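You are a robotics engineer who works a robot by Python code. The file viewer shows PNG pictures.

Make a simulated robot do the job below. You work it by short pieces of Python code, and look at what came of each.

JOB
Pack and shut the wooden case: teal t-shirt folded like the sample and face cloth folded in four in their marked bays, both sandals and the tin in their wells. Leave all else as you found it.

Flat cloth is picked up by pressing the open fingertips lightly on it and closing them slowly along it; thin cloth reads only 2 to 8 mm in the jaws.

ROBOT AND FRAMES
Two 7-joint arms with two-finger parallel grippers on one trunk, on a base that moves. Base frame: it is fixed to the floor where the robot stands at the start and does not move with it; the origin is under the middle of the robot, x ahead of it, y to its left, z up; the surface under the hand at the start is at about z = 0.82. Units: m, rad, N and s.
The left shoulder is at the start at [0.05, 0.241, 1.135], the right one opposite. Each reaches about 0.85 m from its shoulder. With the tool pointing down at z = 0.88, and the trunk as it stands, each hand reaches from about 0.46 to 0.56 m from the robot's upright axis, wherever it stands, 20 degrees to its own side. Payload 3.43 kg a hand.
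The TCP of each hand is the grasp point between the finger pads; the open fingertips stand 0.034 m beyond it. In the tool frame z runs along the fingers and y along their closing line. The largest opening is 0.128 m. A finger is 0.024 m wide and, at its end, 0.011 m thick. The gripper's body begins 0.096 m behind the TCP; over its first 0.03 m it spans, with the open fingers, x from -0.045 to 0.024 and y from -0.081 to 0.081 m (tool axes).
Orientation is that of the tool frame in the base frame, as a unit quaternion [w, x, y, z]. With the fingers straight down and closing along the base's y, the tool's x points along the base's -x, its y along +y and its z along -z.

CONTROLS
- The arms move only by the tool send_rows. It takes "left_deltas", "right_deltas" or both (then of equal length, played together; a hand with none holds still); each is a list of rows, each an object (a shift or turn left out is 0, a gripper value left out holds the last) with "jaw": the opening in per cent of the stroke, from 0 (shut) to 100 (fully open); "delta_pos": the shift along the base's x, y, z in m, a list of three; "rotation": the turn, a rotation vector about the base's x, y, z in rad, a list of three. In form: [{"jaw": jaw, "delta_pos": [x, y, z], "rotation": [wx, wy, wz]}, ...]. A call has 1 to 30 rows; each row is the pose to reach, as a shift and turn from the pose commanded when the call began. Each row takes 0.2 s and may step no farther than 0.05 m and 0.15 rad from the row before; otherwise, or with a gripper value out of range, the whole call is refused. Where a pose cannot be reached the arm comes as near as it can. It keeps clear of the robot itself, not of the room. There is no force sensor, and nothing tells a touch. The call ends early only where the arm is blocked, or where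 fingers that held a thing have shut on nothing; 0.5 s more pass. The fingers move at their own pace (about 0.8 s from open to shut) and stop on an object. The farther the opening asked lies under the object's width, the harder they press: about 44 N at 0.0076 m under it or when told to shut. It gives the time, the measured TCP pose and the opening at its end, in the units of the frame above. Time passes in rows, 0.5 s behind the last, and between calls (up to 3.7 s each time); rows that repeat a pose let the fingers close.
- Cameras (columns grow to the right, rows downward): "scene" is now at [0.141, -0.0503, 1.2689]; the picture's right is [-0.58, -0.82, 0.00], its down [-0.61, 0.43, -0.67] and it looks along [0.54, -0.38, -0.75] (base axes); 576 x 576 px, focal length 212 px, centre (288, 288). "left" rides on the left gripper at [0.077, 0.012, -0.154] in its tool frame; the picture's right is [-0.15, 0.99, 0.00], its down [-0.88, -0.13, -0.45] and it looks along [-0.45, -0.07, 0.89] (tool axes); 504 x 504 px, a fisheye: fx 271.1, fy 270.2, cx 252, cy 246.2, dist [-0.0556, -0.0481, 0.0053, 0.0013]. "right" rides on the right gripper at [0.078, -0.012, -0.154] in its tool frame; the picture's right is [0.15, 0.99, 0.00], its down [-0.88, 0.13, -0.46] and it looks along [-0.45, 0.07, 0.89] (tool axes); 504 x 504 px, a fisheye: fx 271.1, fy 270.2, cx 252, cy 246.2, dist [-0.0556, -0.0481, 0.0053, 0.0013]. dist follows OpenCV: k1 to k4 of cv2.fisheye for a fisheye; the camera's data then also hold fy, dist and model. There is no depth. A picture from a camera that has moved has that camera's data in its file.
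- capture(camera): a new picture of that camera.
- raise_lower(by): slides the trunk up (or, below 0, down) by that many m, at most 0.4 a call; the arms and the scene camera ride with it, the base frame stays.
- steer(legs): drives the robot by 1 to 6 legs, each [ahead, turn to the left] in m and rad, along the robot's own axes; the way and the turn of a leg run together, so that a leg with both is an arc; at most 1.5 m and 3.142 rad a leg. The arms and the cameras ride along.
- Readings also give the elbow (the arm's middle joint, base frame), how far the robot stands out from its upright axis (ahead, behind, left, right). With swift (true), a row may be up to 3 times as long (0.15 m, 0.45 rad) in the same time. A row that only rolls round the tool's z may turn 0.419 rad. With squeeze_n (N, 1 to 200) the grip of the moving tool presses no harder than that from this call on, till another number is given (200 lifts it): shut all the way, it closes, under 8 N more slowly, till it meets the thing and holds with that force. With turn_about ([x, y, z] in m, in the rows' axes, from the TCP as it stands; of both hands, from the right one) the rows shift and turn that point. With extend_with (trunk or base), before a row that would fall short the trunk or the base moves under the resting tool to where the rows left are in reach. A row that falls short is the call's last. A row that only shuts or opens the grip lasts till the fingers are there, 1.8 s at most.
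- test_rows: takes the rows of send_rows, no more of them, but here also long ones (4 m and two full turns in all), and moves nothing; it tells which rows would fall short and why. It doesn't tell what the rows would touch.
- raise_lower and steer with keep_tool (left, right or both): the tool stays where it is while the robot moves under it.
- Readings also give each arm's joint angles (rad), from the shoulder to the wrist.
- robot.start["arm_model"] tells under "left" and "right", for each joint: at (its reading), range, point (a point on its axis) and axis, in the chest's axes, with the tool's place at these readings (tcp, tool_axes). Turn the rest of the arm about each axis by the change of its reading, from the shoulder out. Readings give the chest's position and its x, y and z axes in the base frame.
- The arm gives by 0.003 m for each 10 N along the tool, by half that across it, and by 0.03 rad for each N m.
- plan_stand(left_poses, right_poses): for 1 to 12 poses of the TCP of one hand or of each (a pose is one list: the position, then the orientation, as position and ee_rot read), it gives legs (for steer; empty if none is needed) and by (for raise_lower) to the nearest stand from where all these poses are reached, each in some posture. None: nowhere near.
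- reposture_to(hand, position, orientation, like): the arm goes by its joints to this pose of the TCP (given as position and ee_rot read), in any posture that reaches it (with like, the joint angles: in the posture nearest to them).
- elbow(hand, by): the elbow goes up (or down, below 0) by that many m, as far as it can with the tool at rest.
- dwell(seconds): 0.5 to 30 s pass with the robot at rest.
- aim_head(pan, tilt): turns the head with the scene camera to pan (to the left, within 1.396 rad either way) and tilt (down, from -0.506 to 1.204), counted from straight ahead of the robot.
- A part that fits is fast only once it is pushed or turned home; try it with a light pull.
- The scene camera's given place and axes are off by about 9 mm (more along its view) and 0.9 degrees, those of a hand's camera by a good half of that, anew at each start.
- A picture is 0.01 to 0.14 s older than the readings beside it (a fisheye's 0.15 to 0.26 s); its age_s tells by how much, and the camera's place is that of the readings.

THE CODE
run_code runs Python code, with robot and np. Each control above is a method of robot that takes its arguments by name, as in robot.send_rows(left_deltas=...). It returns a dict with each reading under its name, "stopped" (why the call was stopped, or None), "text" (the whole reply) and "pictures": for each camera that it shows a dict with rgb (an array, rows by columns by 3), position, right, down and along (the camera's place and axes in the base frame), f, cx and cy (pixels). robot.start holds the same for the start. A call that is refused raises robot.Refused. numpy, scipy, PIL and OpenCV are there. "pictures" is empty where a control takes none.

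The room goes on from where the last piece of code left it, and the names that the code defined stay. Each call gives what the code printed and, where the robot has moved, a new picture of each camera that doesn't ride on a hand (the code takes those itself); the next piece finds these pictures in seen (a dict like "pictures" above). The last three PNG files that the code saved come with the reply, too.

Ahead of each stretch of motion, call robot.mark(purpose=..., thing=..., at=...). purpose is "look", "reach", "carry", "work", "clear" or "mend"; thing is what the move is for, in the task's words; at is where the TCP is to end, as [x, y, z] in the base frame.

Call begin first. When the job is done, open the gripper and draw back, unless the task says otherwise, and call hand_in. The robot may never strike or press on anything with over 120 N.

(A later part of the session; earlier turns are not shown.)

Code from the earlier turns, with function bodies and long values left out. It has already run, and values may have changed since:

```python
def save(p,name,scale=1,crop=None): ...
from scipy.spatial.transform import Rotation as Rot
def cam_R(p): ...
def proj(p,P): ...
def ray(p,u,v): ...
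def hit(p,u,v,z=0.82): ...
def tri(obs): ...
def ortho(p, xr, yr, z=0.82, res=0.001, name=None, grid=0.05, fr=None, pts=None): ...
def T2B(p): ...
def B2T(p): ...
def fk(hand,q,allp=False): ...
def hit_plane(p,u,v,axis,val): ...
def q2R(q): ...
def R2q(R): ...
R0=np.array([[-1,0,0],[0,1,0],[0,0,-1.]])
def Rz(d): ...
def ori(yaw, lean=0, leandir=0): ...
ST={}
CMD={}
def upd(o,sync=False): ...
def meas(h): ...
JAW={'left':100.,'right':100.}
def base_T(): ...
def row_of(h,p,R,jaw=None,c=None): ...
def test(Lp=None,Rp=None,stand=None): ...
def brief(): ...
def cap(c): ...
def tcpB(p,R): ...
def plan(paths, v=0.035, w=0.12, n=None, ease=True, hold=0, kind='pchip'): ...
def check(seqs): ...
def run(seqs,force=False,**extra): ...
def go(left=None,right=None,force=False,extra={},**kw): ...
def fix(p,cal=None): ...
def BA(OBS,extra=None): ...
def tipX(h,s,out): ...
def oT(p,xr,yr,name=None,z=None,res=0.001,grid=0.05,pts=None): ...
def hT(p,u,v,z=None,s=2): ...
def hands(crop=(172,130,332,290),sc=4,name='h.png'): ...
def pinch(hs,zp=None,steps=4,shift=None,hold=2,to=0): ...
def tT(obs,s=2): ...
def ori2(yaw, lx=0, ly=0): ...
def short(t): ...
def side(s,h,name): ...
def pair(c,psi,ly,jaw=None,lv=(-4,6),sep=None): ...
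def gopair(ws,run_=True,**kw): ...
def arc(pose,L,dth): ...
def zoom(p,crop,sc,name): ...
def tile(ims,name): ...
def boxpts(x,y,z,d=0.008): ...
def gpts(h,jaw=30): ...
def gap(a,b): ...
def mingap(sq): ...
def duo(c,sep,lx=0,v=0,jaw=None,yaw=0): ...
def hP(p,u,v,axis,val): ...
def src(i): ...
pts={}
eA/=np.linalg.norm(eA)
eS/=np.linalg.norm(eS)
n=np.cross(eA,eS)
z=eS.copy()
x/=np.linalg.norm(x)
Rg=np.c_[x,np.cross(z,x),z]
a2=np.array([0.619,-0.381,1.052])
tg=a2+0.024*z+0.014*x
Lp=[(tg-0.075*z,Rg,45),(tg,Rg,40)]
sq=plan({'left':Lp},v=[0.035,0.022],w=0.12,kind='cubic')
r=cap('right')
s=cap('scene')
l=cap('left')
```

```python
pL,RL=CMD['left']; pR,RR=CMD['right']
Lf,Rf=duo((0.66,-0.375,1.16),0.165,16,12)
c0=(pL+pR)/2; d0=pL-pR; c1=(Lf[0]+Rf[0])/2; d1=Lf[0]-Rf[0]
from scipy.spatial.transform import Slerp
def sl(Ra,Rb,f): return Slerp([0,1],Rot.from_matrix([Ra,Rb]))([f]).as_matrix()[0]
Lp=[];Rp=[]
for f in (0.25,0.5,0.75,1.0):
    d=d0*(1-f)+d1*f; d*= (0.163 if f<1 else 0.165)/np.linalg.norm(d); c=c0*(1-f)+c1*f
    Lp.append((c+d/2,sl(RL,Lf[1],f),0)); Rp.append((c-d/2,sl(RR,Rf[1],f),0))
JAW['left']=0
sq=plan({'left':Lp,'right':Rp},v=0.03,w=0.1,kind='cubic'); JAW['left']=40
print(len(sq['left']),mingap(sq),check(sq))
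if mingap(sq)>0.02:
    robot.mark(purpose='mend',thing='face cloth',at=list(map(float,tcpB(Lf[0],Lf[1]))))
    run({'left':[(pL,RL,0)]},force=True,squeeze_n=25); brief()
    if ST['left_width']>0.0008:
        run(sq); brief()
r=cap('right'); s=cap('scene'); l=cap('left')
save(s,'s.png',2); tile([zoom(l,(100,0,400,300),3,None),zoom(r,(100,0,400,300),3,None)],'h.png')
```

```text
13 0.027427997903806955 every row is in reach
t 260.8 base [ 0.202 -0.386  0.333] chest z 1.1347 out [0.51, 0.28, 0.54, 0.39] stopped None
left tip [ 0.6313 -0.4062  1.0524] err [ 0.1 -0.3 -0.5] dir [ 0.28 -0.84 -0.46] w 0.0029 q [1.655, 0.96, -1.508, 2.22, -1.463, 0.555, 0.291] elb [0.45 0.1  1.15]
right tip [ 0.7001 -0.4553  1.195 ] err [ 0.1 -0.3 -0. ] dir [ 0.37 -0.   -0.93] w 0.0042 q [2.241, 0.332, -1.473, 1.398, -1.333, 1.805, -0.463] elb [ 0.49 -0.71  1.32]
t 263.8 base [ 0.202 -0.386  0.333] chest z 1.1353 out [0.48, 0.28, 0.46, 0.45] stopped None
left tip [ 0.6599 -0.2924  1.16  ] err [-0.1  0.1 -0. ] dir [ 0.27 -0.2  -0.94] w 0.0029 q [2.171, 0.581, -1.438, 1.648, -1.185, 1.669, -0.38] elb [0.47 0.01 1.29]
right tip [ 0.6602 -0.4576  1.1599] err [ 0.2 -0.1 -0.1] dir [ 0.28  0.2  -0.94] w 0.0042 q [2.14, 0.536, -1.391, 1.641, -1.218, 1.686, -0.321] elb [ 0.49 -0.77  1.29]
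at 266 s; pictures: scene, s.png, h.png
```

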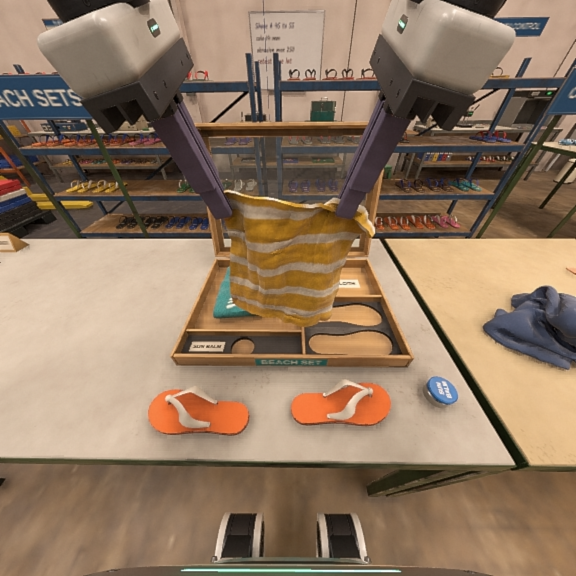

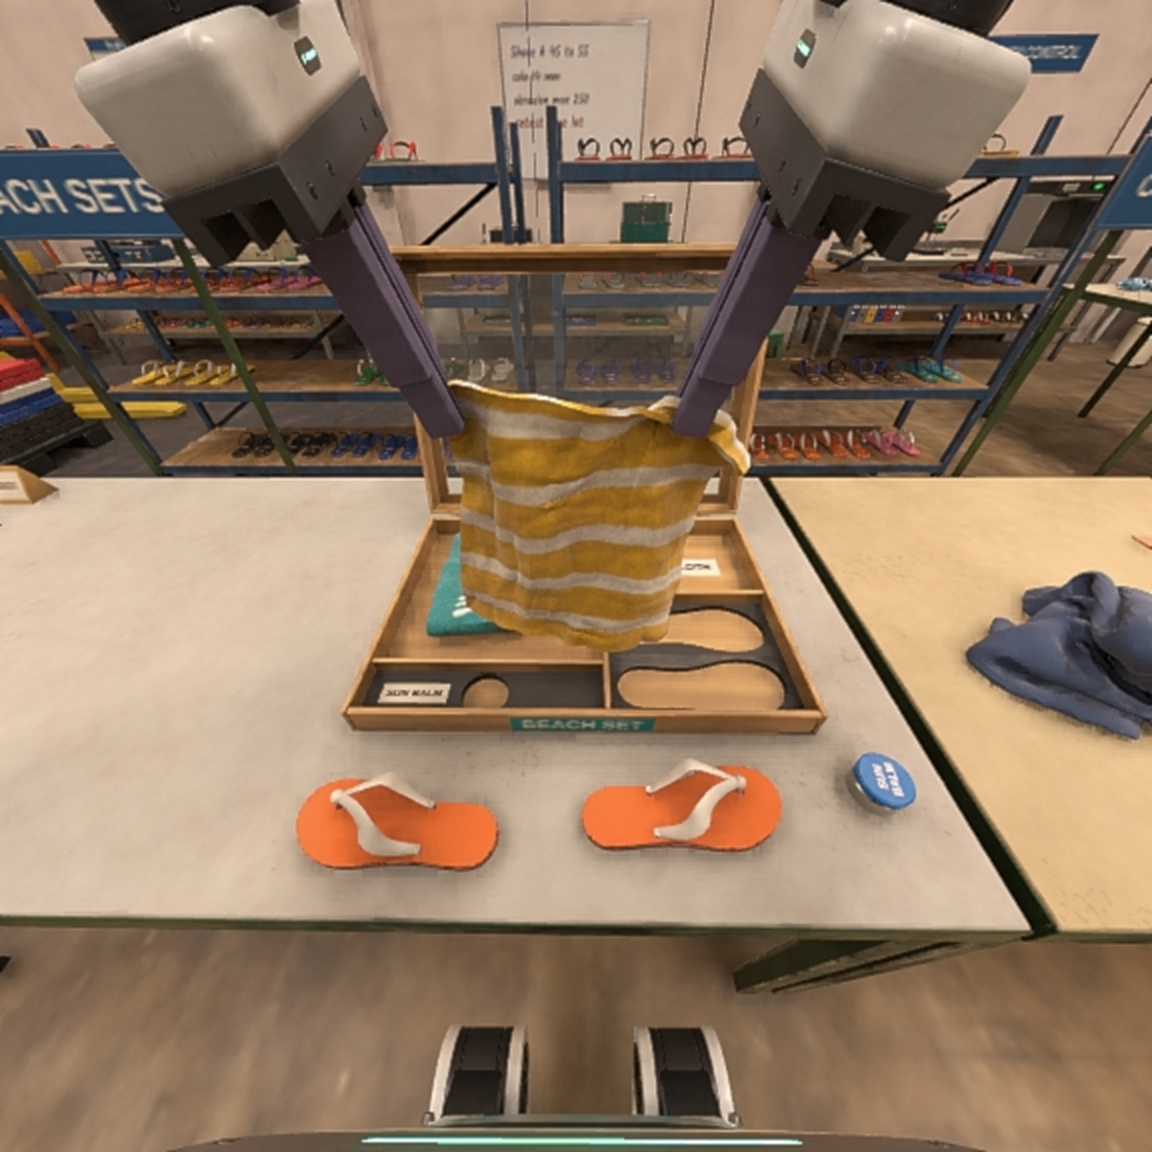

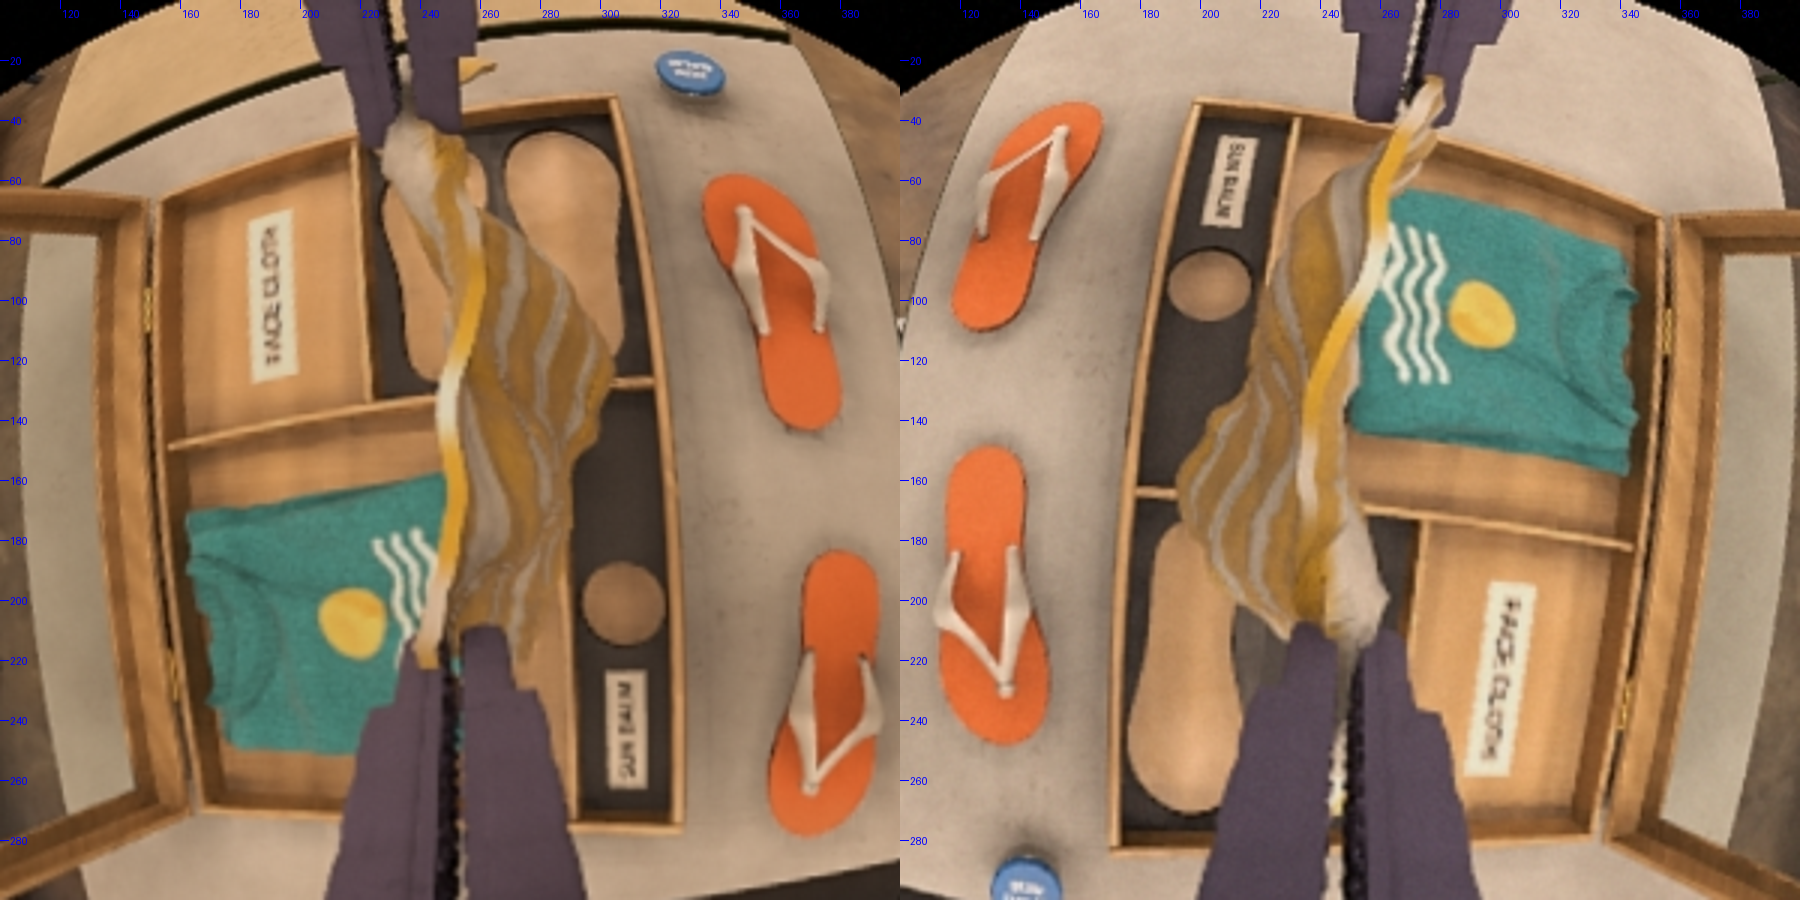

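```python
b=base_T(); t1=-90-b[2]; p1=arc(b,-0.19,t1); Rr=0.15-p1[0]; L2=p1[1]-(0.08+Rr)
p2=arc(p1,L2,0); p3=arc(p2,Rr*np.pi/2,90); print(p1,p2,p3)
robot.mark(purpose="mend", thing="face cloth", at=list(map(float,tcpB((0.608,0.17,1.16),R0))))
o=robot.steer(legs=[[-0.19,float(np.radians(t1))],[float(L2),0],[float(Rr*np.pi/2),float(np.pi/2)]]); upd(o,True); brief()
r=cap('right'); s=cap('scene'); l=cap('left')
save(s,'s.png',2); tile([zoom(l,(100,0,400,300),3,None),zoom(r,(100,0,400,300),3,None)],'h.png')
```

```text
(np.float64(0.08093057936090017), np.float64(-0.26542758630964347), np.float64(-89.99999999999999)) (np.float64(0.08093057936090006), np.float64(0.14906942063909984), np.float64(-89.99999999999999)) (np.float64(0.1499999999999999), np.float64(0.08000000000000004), np.float64(1.2722218725854067e-14))
t 276.5 base [ 0.171  0.073 -1.386] chest z 1.1354 out [0.48, 0.28, 0.46, 0.45] stopped None
left tip [0.6253 0.1542 1.1596] err [0. 0. 0.] dir [ 0.27 -0.2  -0.94] w 0.0029 q [2.171, 0.581, -1.436, 1.651, -1.189, 1.669, -0.374] elb [0.45 0.46 1.29]
right tip [ 0.6204 -0.0108  1.1599] err [0. 0. 0.] dir [ 0.28  0.19 -0.94] w 0.0042 q [2.138, 0.536, -1.389, 1.639, -1.218, 1.688, -0.325] elb [ 0.44 -0.31  1.29]
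at 279 s; pictures: scene, s.png, h.png
```

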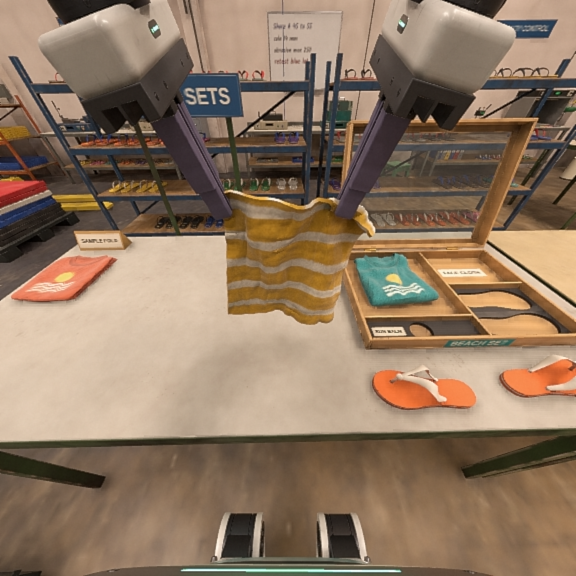

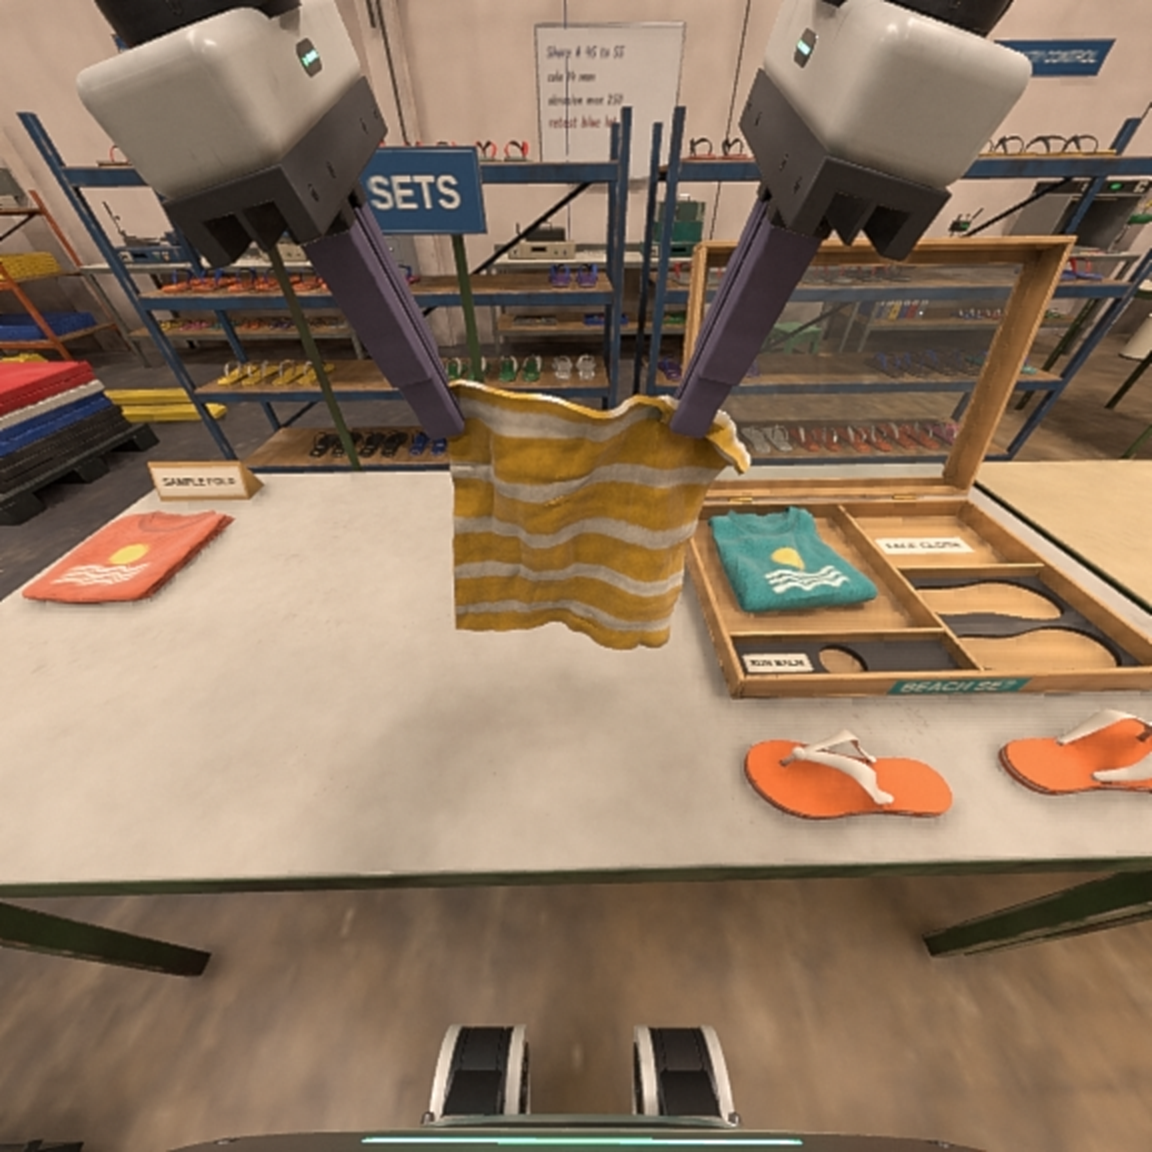

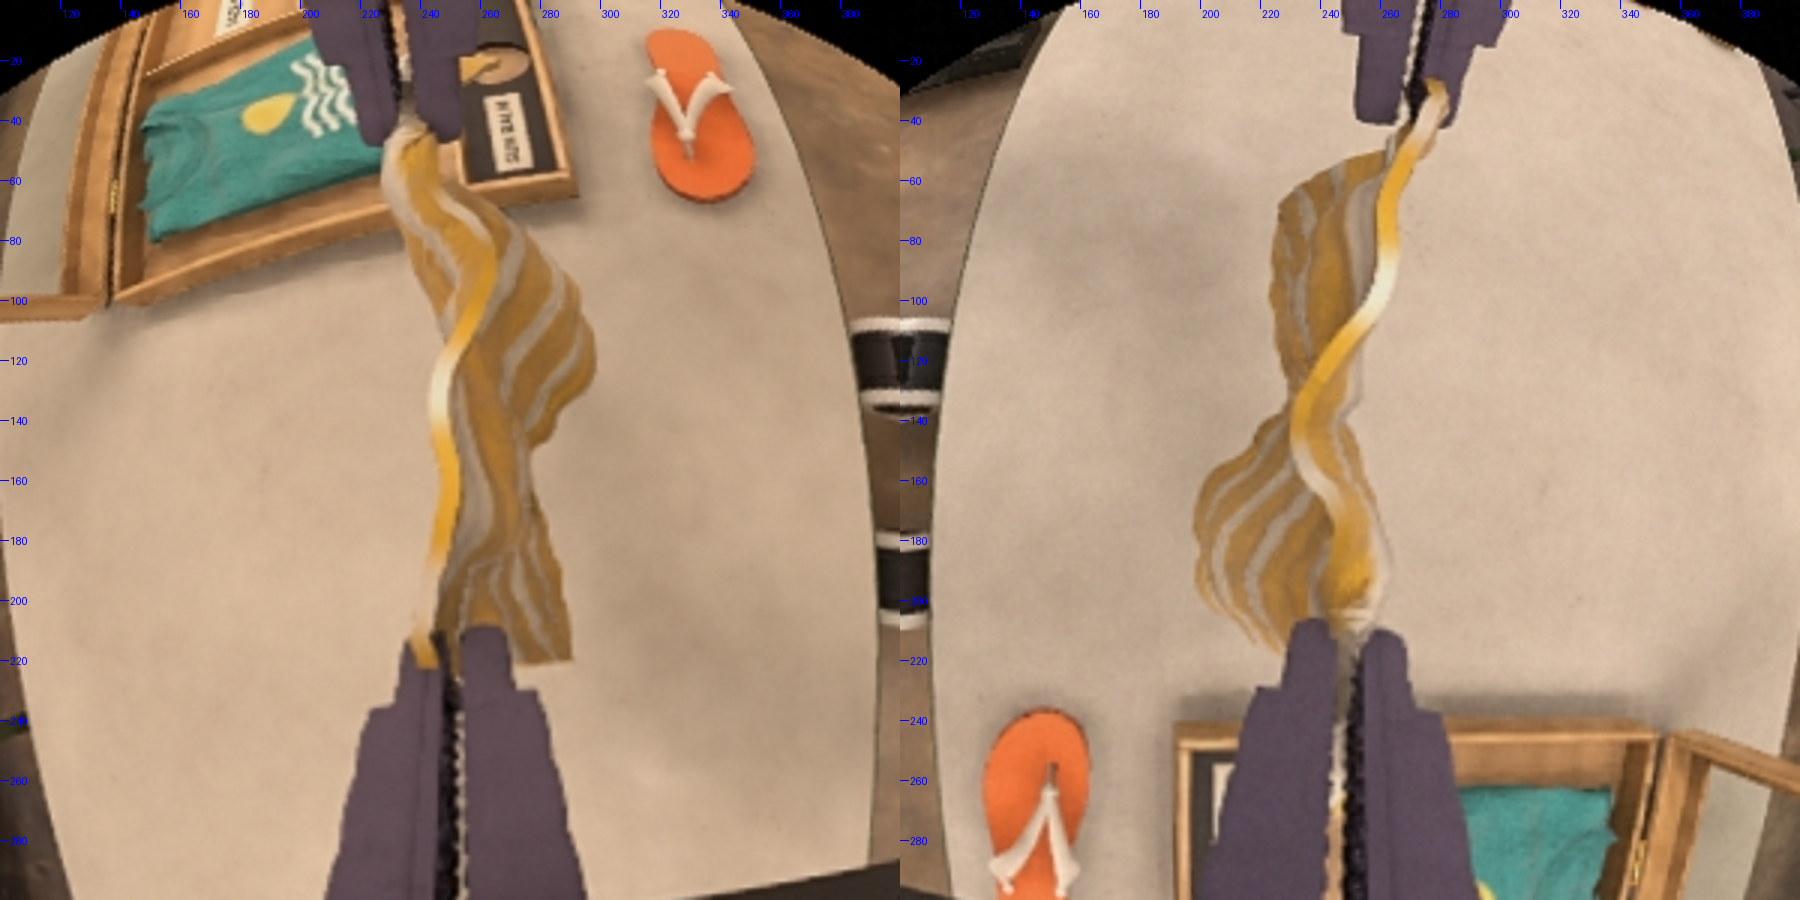

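```python
yc=0.12; SP=0.171
ws=[duo((0.55,0.10,1.115),0.169,10,11),duo((0.495,yc,1.075),SP,4,10),duo((0.555,yc,1.037),SP,4,10),duo((0.63,yc,0.98),SP,4,10),duo((0.70,yc,0.915),SP,4,10),duo((0.765,yc,0.862),SP,4,10)]
sq=plan({'left':[w[0] for w in ws],'right':[w[1] for w in ws]},v=[0.025,0.018,0.02,0.025,0.028,0.025]); print(len(sq['left']),mingap(sq))
if mingap(sq)>0.015:
    robot.mark(purpose="mend", thing="face cloth", at=list(map(float,tcpB(*ws[-1][0][:2]))))
    o=run(sq); brief()
r=cap('right'); s=cap('scene'); l=cap('left')
oT(s,(0.46,0.82),(-0.10,0.30),'o1.png',res=0.0005,z=0.824,grid=0.02)
oT(l,(0.49,0.8),(-0.08,0.28),'o2.png',res=0.0004,z=0.824,grid=0.02); oT(r,(0.49,0.8),(-0.08,0.28),'o3.png',res=0.0004,z=0.824,grid=0.02)
```

```text
24 0.025667112405421785
t 283.8 base [ 0.171  0.073 -1.386] chest z 1.1356 out [0.66, 0.28, 0.44, 0.34] stopped None
left tip [0.7652 0.2055 0.8616] err [ 0.2 -0.  -0.4] dir [ 0.07 -0.17 -0.98] w 0.0029 q [1.614, 0.49, -1.679, 1.201, -1.421, 1.335, -0.843] elb [0.51 0.44 1.15]
right tip [0.7653 0.0346 0.8618] err [ 0.3  0.1 -0.2] dir [ 0.07  0.18 -0.98] w 0.0042 q [1.593, 0.182, -1.649, 0.993, -1.436, 1.346, -0.787] elb [ 0.52 -0.21  1.14]
at 284 s; pictures: scene, o1.png, o2.png, o3.png
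```

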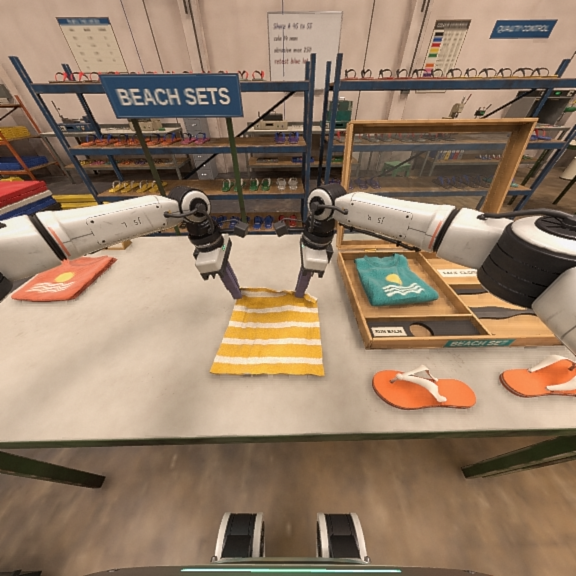

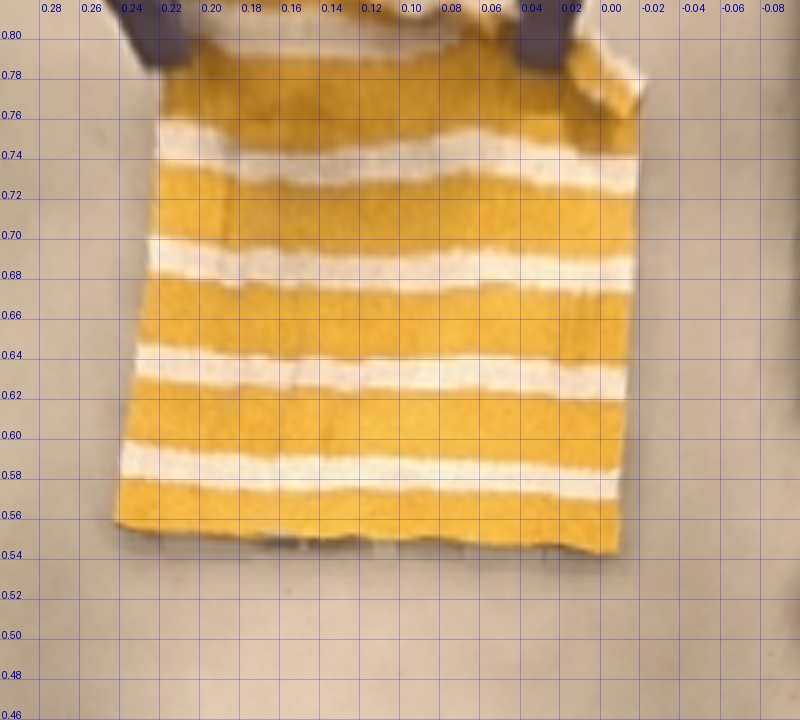

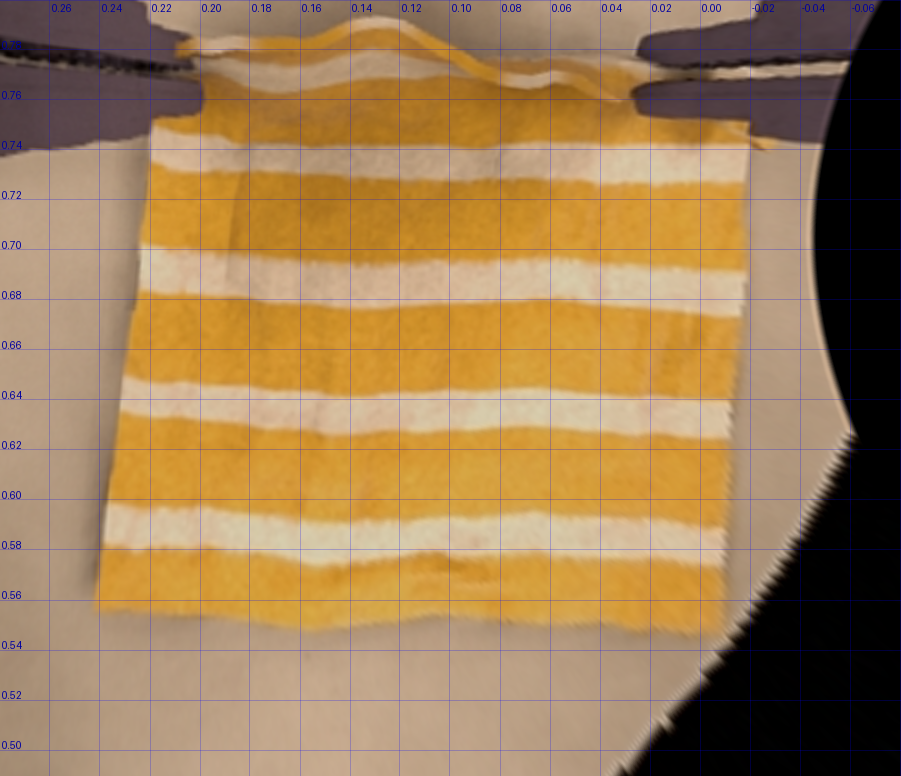

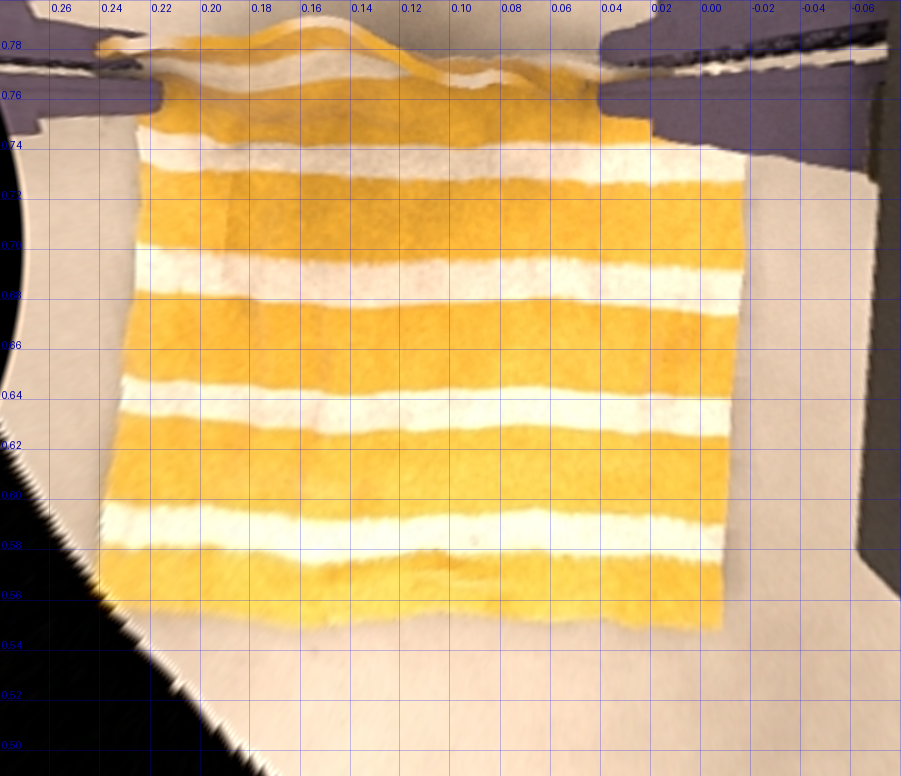

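```python
ws=[duo((0.738,0.126,0.893),SP,5,10,yaw=-0.7),duo((0.682,0.131,0.917),SP,7,10,yaw=-1.3),duo((0.622,0.137,0.888),SP,11,10,yaw=-2),duo((0.581,0.1405,0.840),SP,15,10,yaw=-2.3)]
sq=plan({'left':[w[0] for w in ws],'right':[w[1] for w in ws]},v=[0.022,0.022,0.022,0.016],kind='cubic'); print(len(sq['left']),mingap(sq))
robot.mark(purpose="mend", thing="face cloth", at=list(map(float,tcpB(*ws[-1][0][:2]))))
o=run(sq); brief()
r=cap('right'); s=cap('scene'); l=cap('left')
zoom(s,(195,300,345,400),7,'o1.png')
oT(l,(0.51,0.73),(-0.05,0.28),'o2.png',res=0.00035,z=0.828,grid=0.02); oT(r,(0.51,0.73),(-0.05,0.28),'o3.png',res=0.00035,z=0.828,grid=0.02)
```

```text
14 0.021654084524486816
t 287.0 base [ 0.171  0.073 -1.386] chest z 1.1354 out [0.44, 0.28, 0.55, 0.41] stopped None
left tip [0.5841 0.2258 0.8401] err [-0.4 -0.1  0.1] dir [ 0.25 -0.18 -0.95] w 0.0029 q [1.63, 0.97, -1.782, 2.255, -1.862, 1.189, -0.218] elb [0.42 0.56 1.14]
right tip [0.5776 0.0551 0.84  ] err [-0.  0. -0.] dir [ 0.27  0.16 -0.95] w 0.0042 q [1.667, 0.417, -1.799, 2.072, -1.883, 1.225, 0.199] elb [ 0.5  -0.28  1.16]
at 287 s; pictures: scene, o1.png, o2.png, o3.png
```

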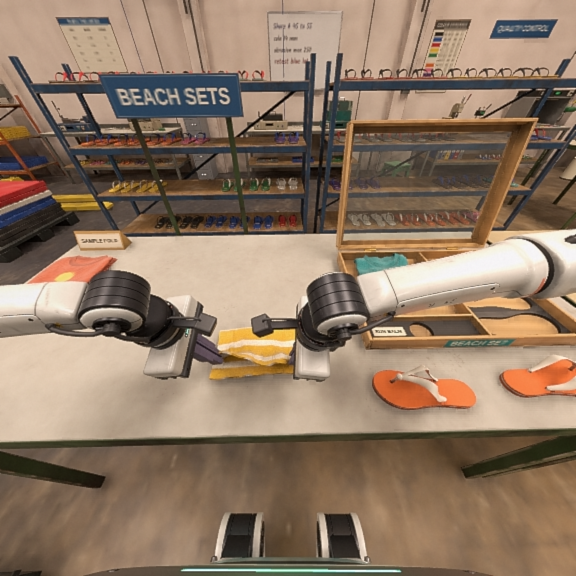

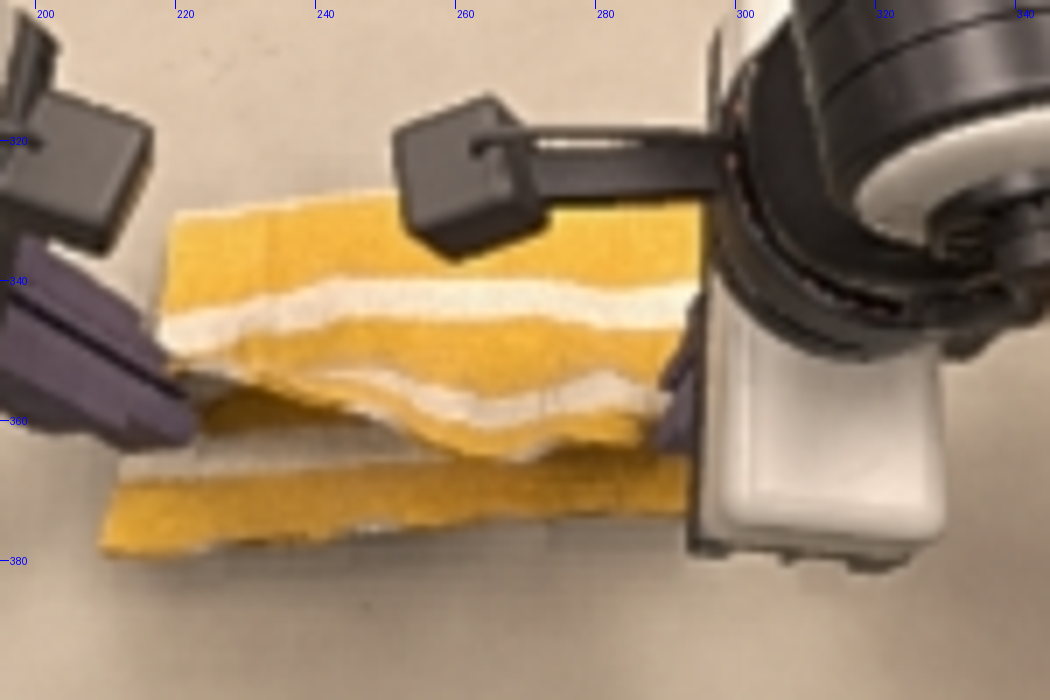

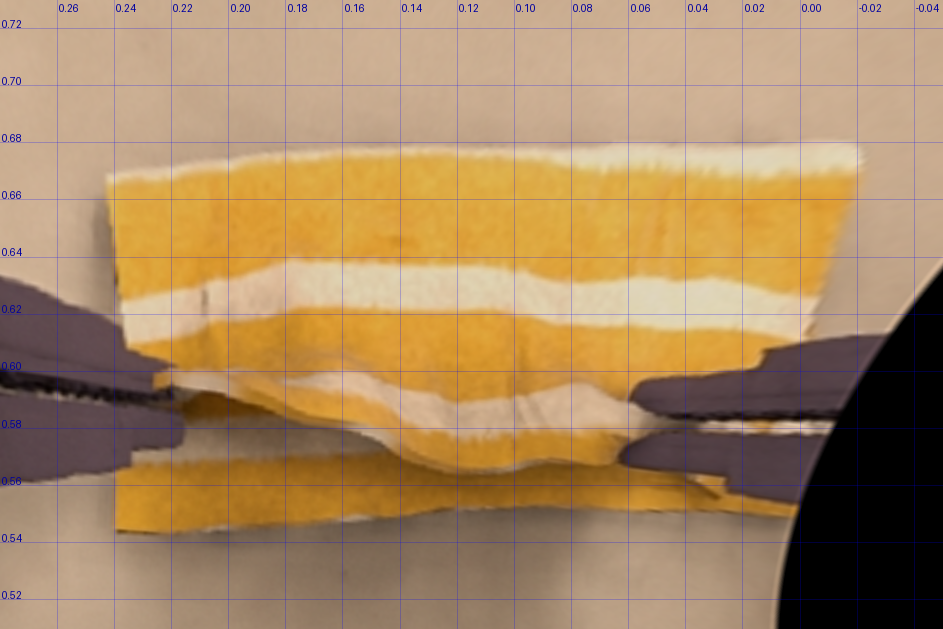

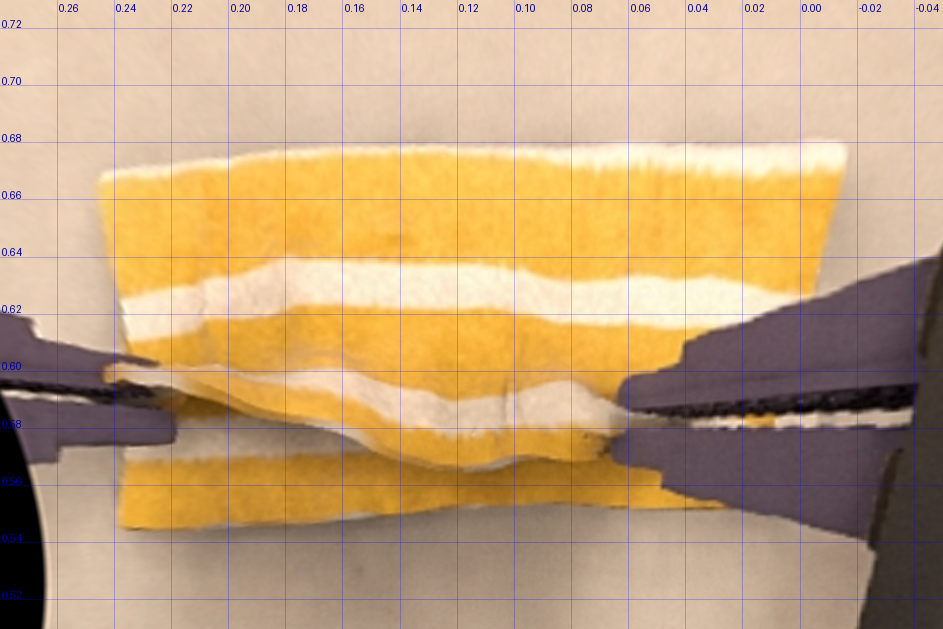

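```python
ws=[duo((0.578,0.1405,0.840),SP,14,10,0,yaw=-2.3),duo((0.565,0.1405,0.840),SP,10,10,30,yaw=-2.3),duo((0.552,0.1405,0.843),SP,6,10,30,yaw=-2.3),duo((0.548,0.135,0.88),0.20,3,8,30,yaw=-2.3)]
sq=plan({'left':[w[0] for w in ws],'right':[w[1] for w in ws]},v=[0.005,0.007,0.009,0.02]); print(len(sq['left']),mingap(sq))
robot.mark(purpose="mend", thing="face cloth", at=list(map(float,tcpB((0.61,0.228,0.875),R0))))
Lp=[w[0] for w in ws]+[((0.58,0.25,0.895),ori2(45,0,-6),30),((0.61,0.228,0.878),ori2(0,0,-4),29)]
Rp=[w[1] for w in ws]+[((0.58,0.0,0.895),ori2(-45,0,6),30),((0.613,0.004,0.878),ori2(0,0,4),29)]
sq=plan({'left':Lp,'right':Rp},v=[0.005,0.007,0.009,0.02,0.03,0.03],w=0.14); print(len(sq['left']),mingap(sq))
if mingap(sq)>0.015: o=run(sq); brief()
r=cap('right'); s=cap('scene'); l=cap('left')
zoom(s,(195,300,345,400),7,'o1.png')
oT(l,(0.51,0.73),(0.05,0.28),'o2.png',res=0.0003,z=0.828,grid=0.02); oT(r,(0.51,0.73),(-0.05,0.18),'o3.png',res=0.0003,z=0.828,grid=0.02)
```

```text
8 0.02194104699408971
20 0.021944009271645283
t 291.6 base [ 0.171  0.073 -1.386] chest z 1.1356 out [0.49, 0.28, 0.5, 0.42] stopped None
left tip [0.6099 0.2286 0.8782] err [-0.1  0.6  0.2] dir [-0.   -0.07 -1.  ] w 0.0385 q [1.682, 0.768, -1.672, 1.88, -1.47, 1.461, -2.014] elb [0.46 0.51 1.16]
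right tip [0.6125 0.0043 0.8779] err [-0.5  0.3 -0.1] dir [-0.    0.07 -1.  ] w 0.0382 q [1.667, 0.452, -1.653, 1.721, -1.468, 1.45, -1.908] elb [ 0.5  -0.29  1.16]
at 292 s; pictures: scene, o1.png, o2.png, o3.png
```

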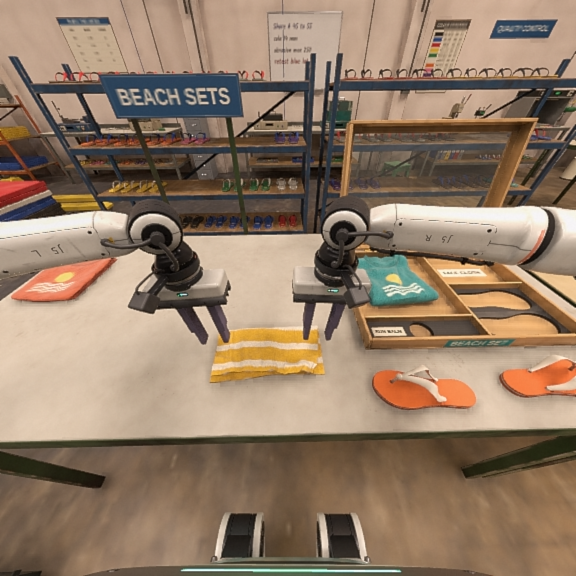

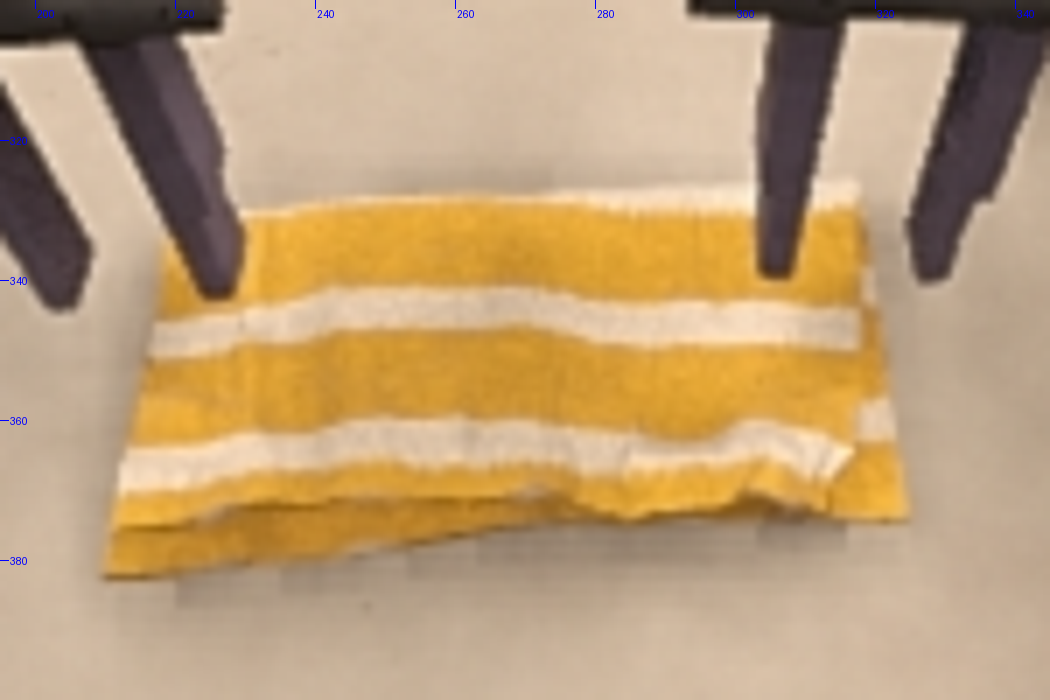

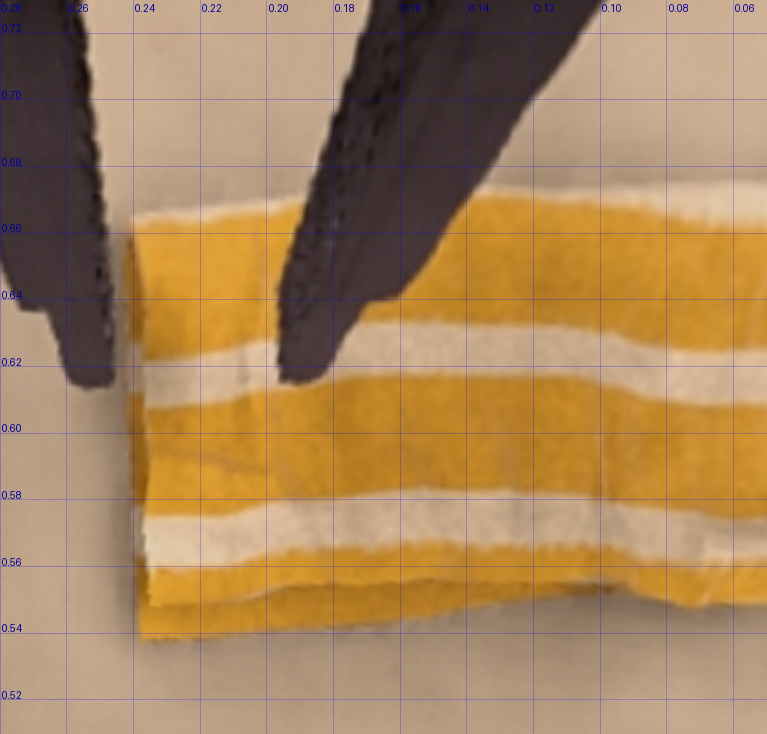

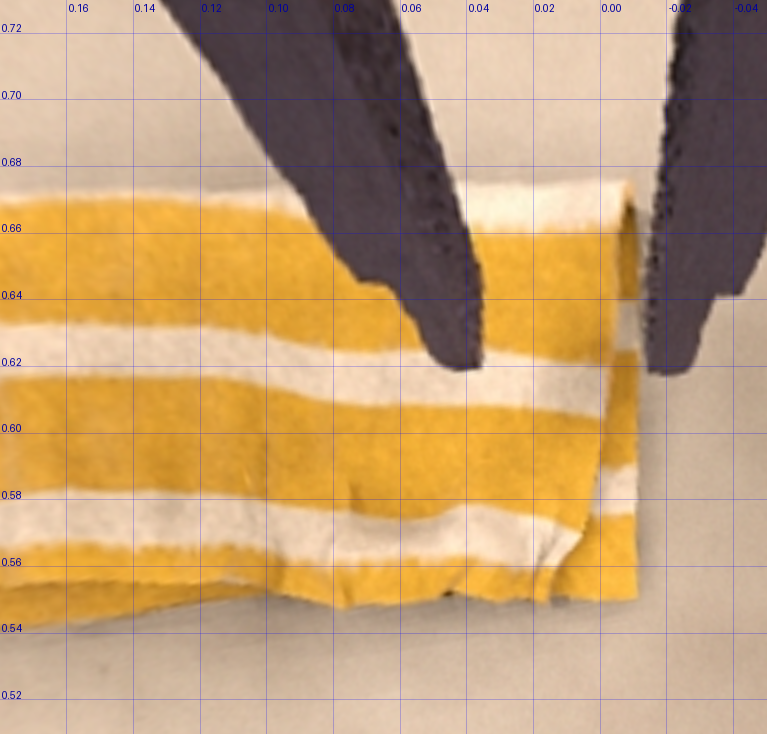

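```python
s35,r35,l35=s,r,l
zoom(r,(215,85,305,175),11,'o1.png'); zoom(s,(295,345,335,385),22,'o2.png'); save(l,'o3.png',2)
```

```text
at 292 s; pictures: o1.png, o2.png, o3.png
```

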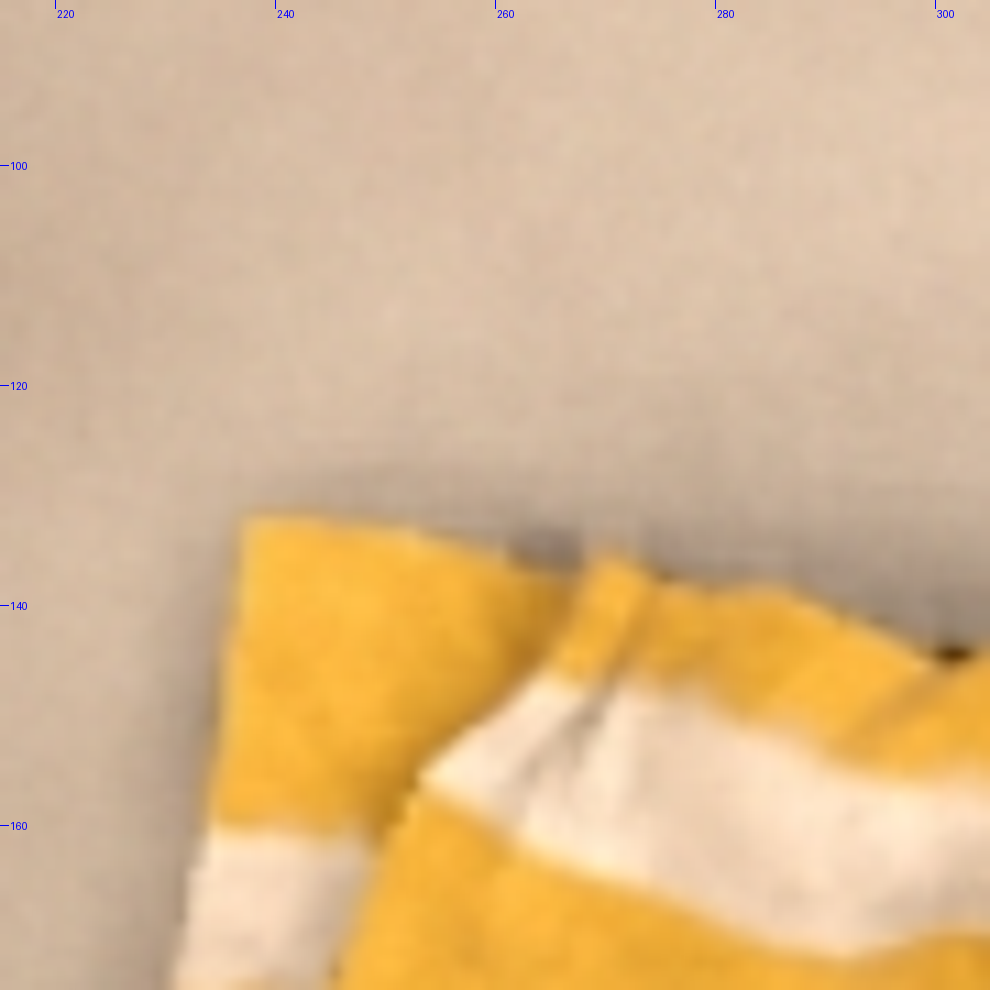

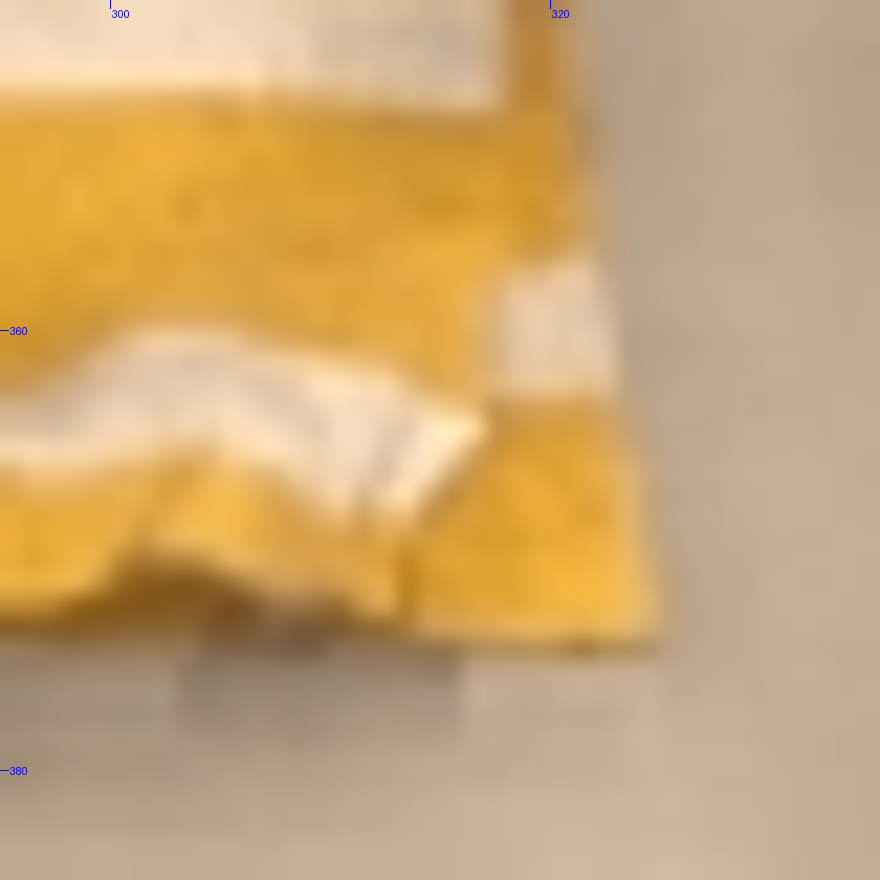

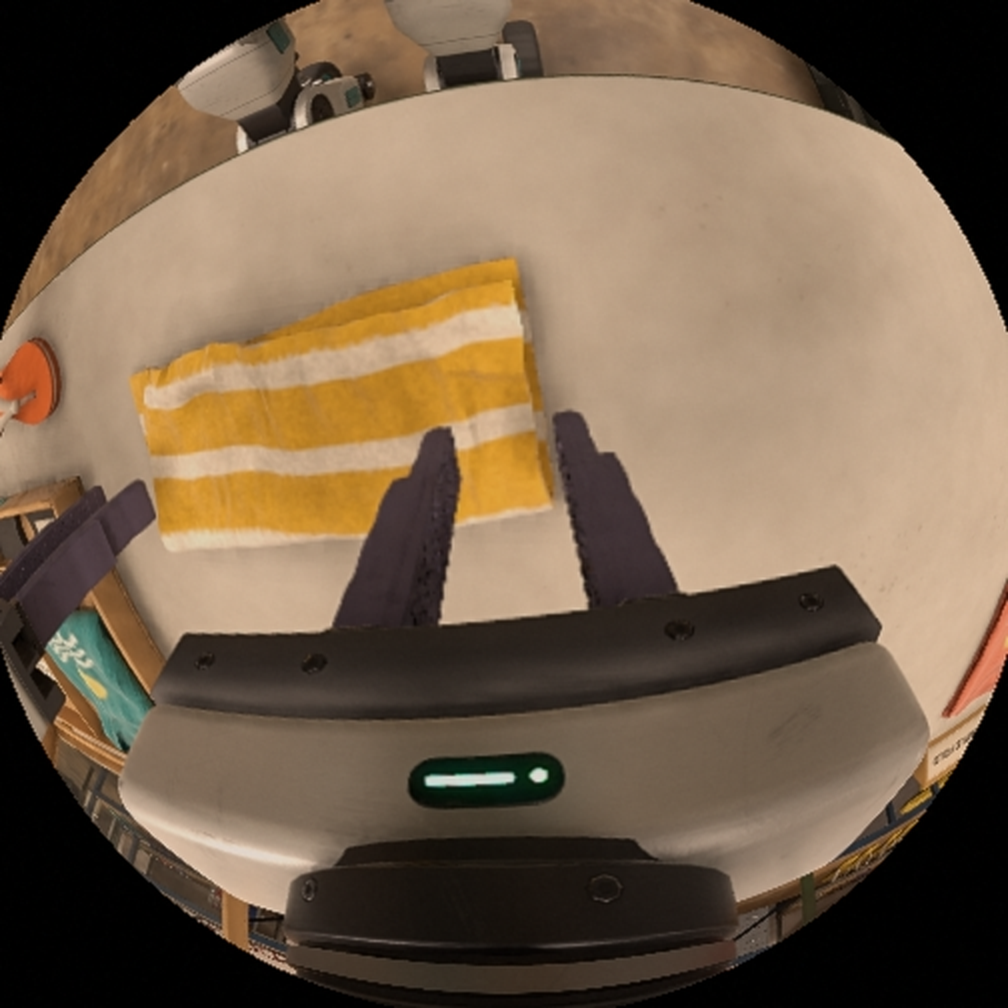

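```python
RL=ori2(0,0,-4); RR=ori2(0,0,4)
pL=np.array([0.603,0.2265,0.8200]); pR=np.array([0.611,0.006,0.8200])
robot.mark(purpose="mend", thing="face cloth", at=list(map(float,tcpB(pL,RL))))
o=go(left=[(pL+[0,0,0.022],RL,31),(pL,RL,31)],right=[(pR+[0,0,0.022],RR,33),(pR,RR,33)],v=[0.02,0.011],extra={'squeeze_n':200}); brief()
la=cap('left'); ra=cap('right')
sq={'left':[(pL+[0,-0.015*i/6,0],RL,31*(1-i/6)) for i in range(1,7)],'right':[(pR+[0,0.015*i/6,0],RR,33*(1-i/6)) for i in range(1,7)]}
for h in sq: sq[h]+=[sq[h][-1]]
o=run(sq,force=True); brief()
lb=cap('left'); rb=cap('right')
tile([zoom(la,(170,120,330,280),4,None),zoom(ra,(170,120,330,280),4,None)],'h0.png')
tile([zoom(lb,(170,120,330,280),4,None),zoom(rb,(170,120,330,280),4,None)],'h1.png')
s=cap('scene'); zoom(s,(195,300,345,400),7,'o1.png')
```

```text
t 293.1 base [ 0.171  0.073 -1.386] chest z 1.136 out [0.49, 0.28, 0.5, 0.42] stopped None
left tip [0.6027 0.2262 0.8238] err [-0.3 -0.3  3.8] dir [ 0.   -0.07 -1.  ] w 0.0385 q [1.58, 0.768, -1.721, 1.899, -1.581, 1.363, -1.988] elb [0.47 0.51 1.14]
right tip [0.6109 0.0072 0.8236] err [-0.1  1.2  3.6] dir [ 0.    0.08 -1.  ] w 0.0421 q [1.571, 0.442, -1.709, 1.716, -1.569, 1.361, -1.897] elb [ 0.5  -0.29  1.13]
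t 294.6 base [ 0.171  0.073 -1.271] chest z 1.1365 out [0.49, 0.28, 0.5, 0.4] stopped None
left tip [0.6037 0.212  0.8246] err [0.7 0.5 4.6] dir [ 0.01 -0.08 -1.  ] w 0.007 q [1.59, 0.728, -1.735, 1.888, -1.58, 1.349, -1.955] elb [0.47 0.5  1.14]
right tip [0.6114 0.0217 0.8249] err [0.4 0.7 4.9] dir [ 0.01  0.07 -1.  ] w 0.0083 q [1.571, 0.398, -1.705, 1.689, -1.569, 1.367, -1.873] elb [ 0.5  -0.28  1.13]
at 295 s; pictures: scene, h0.png, h1.png, o1.png
```

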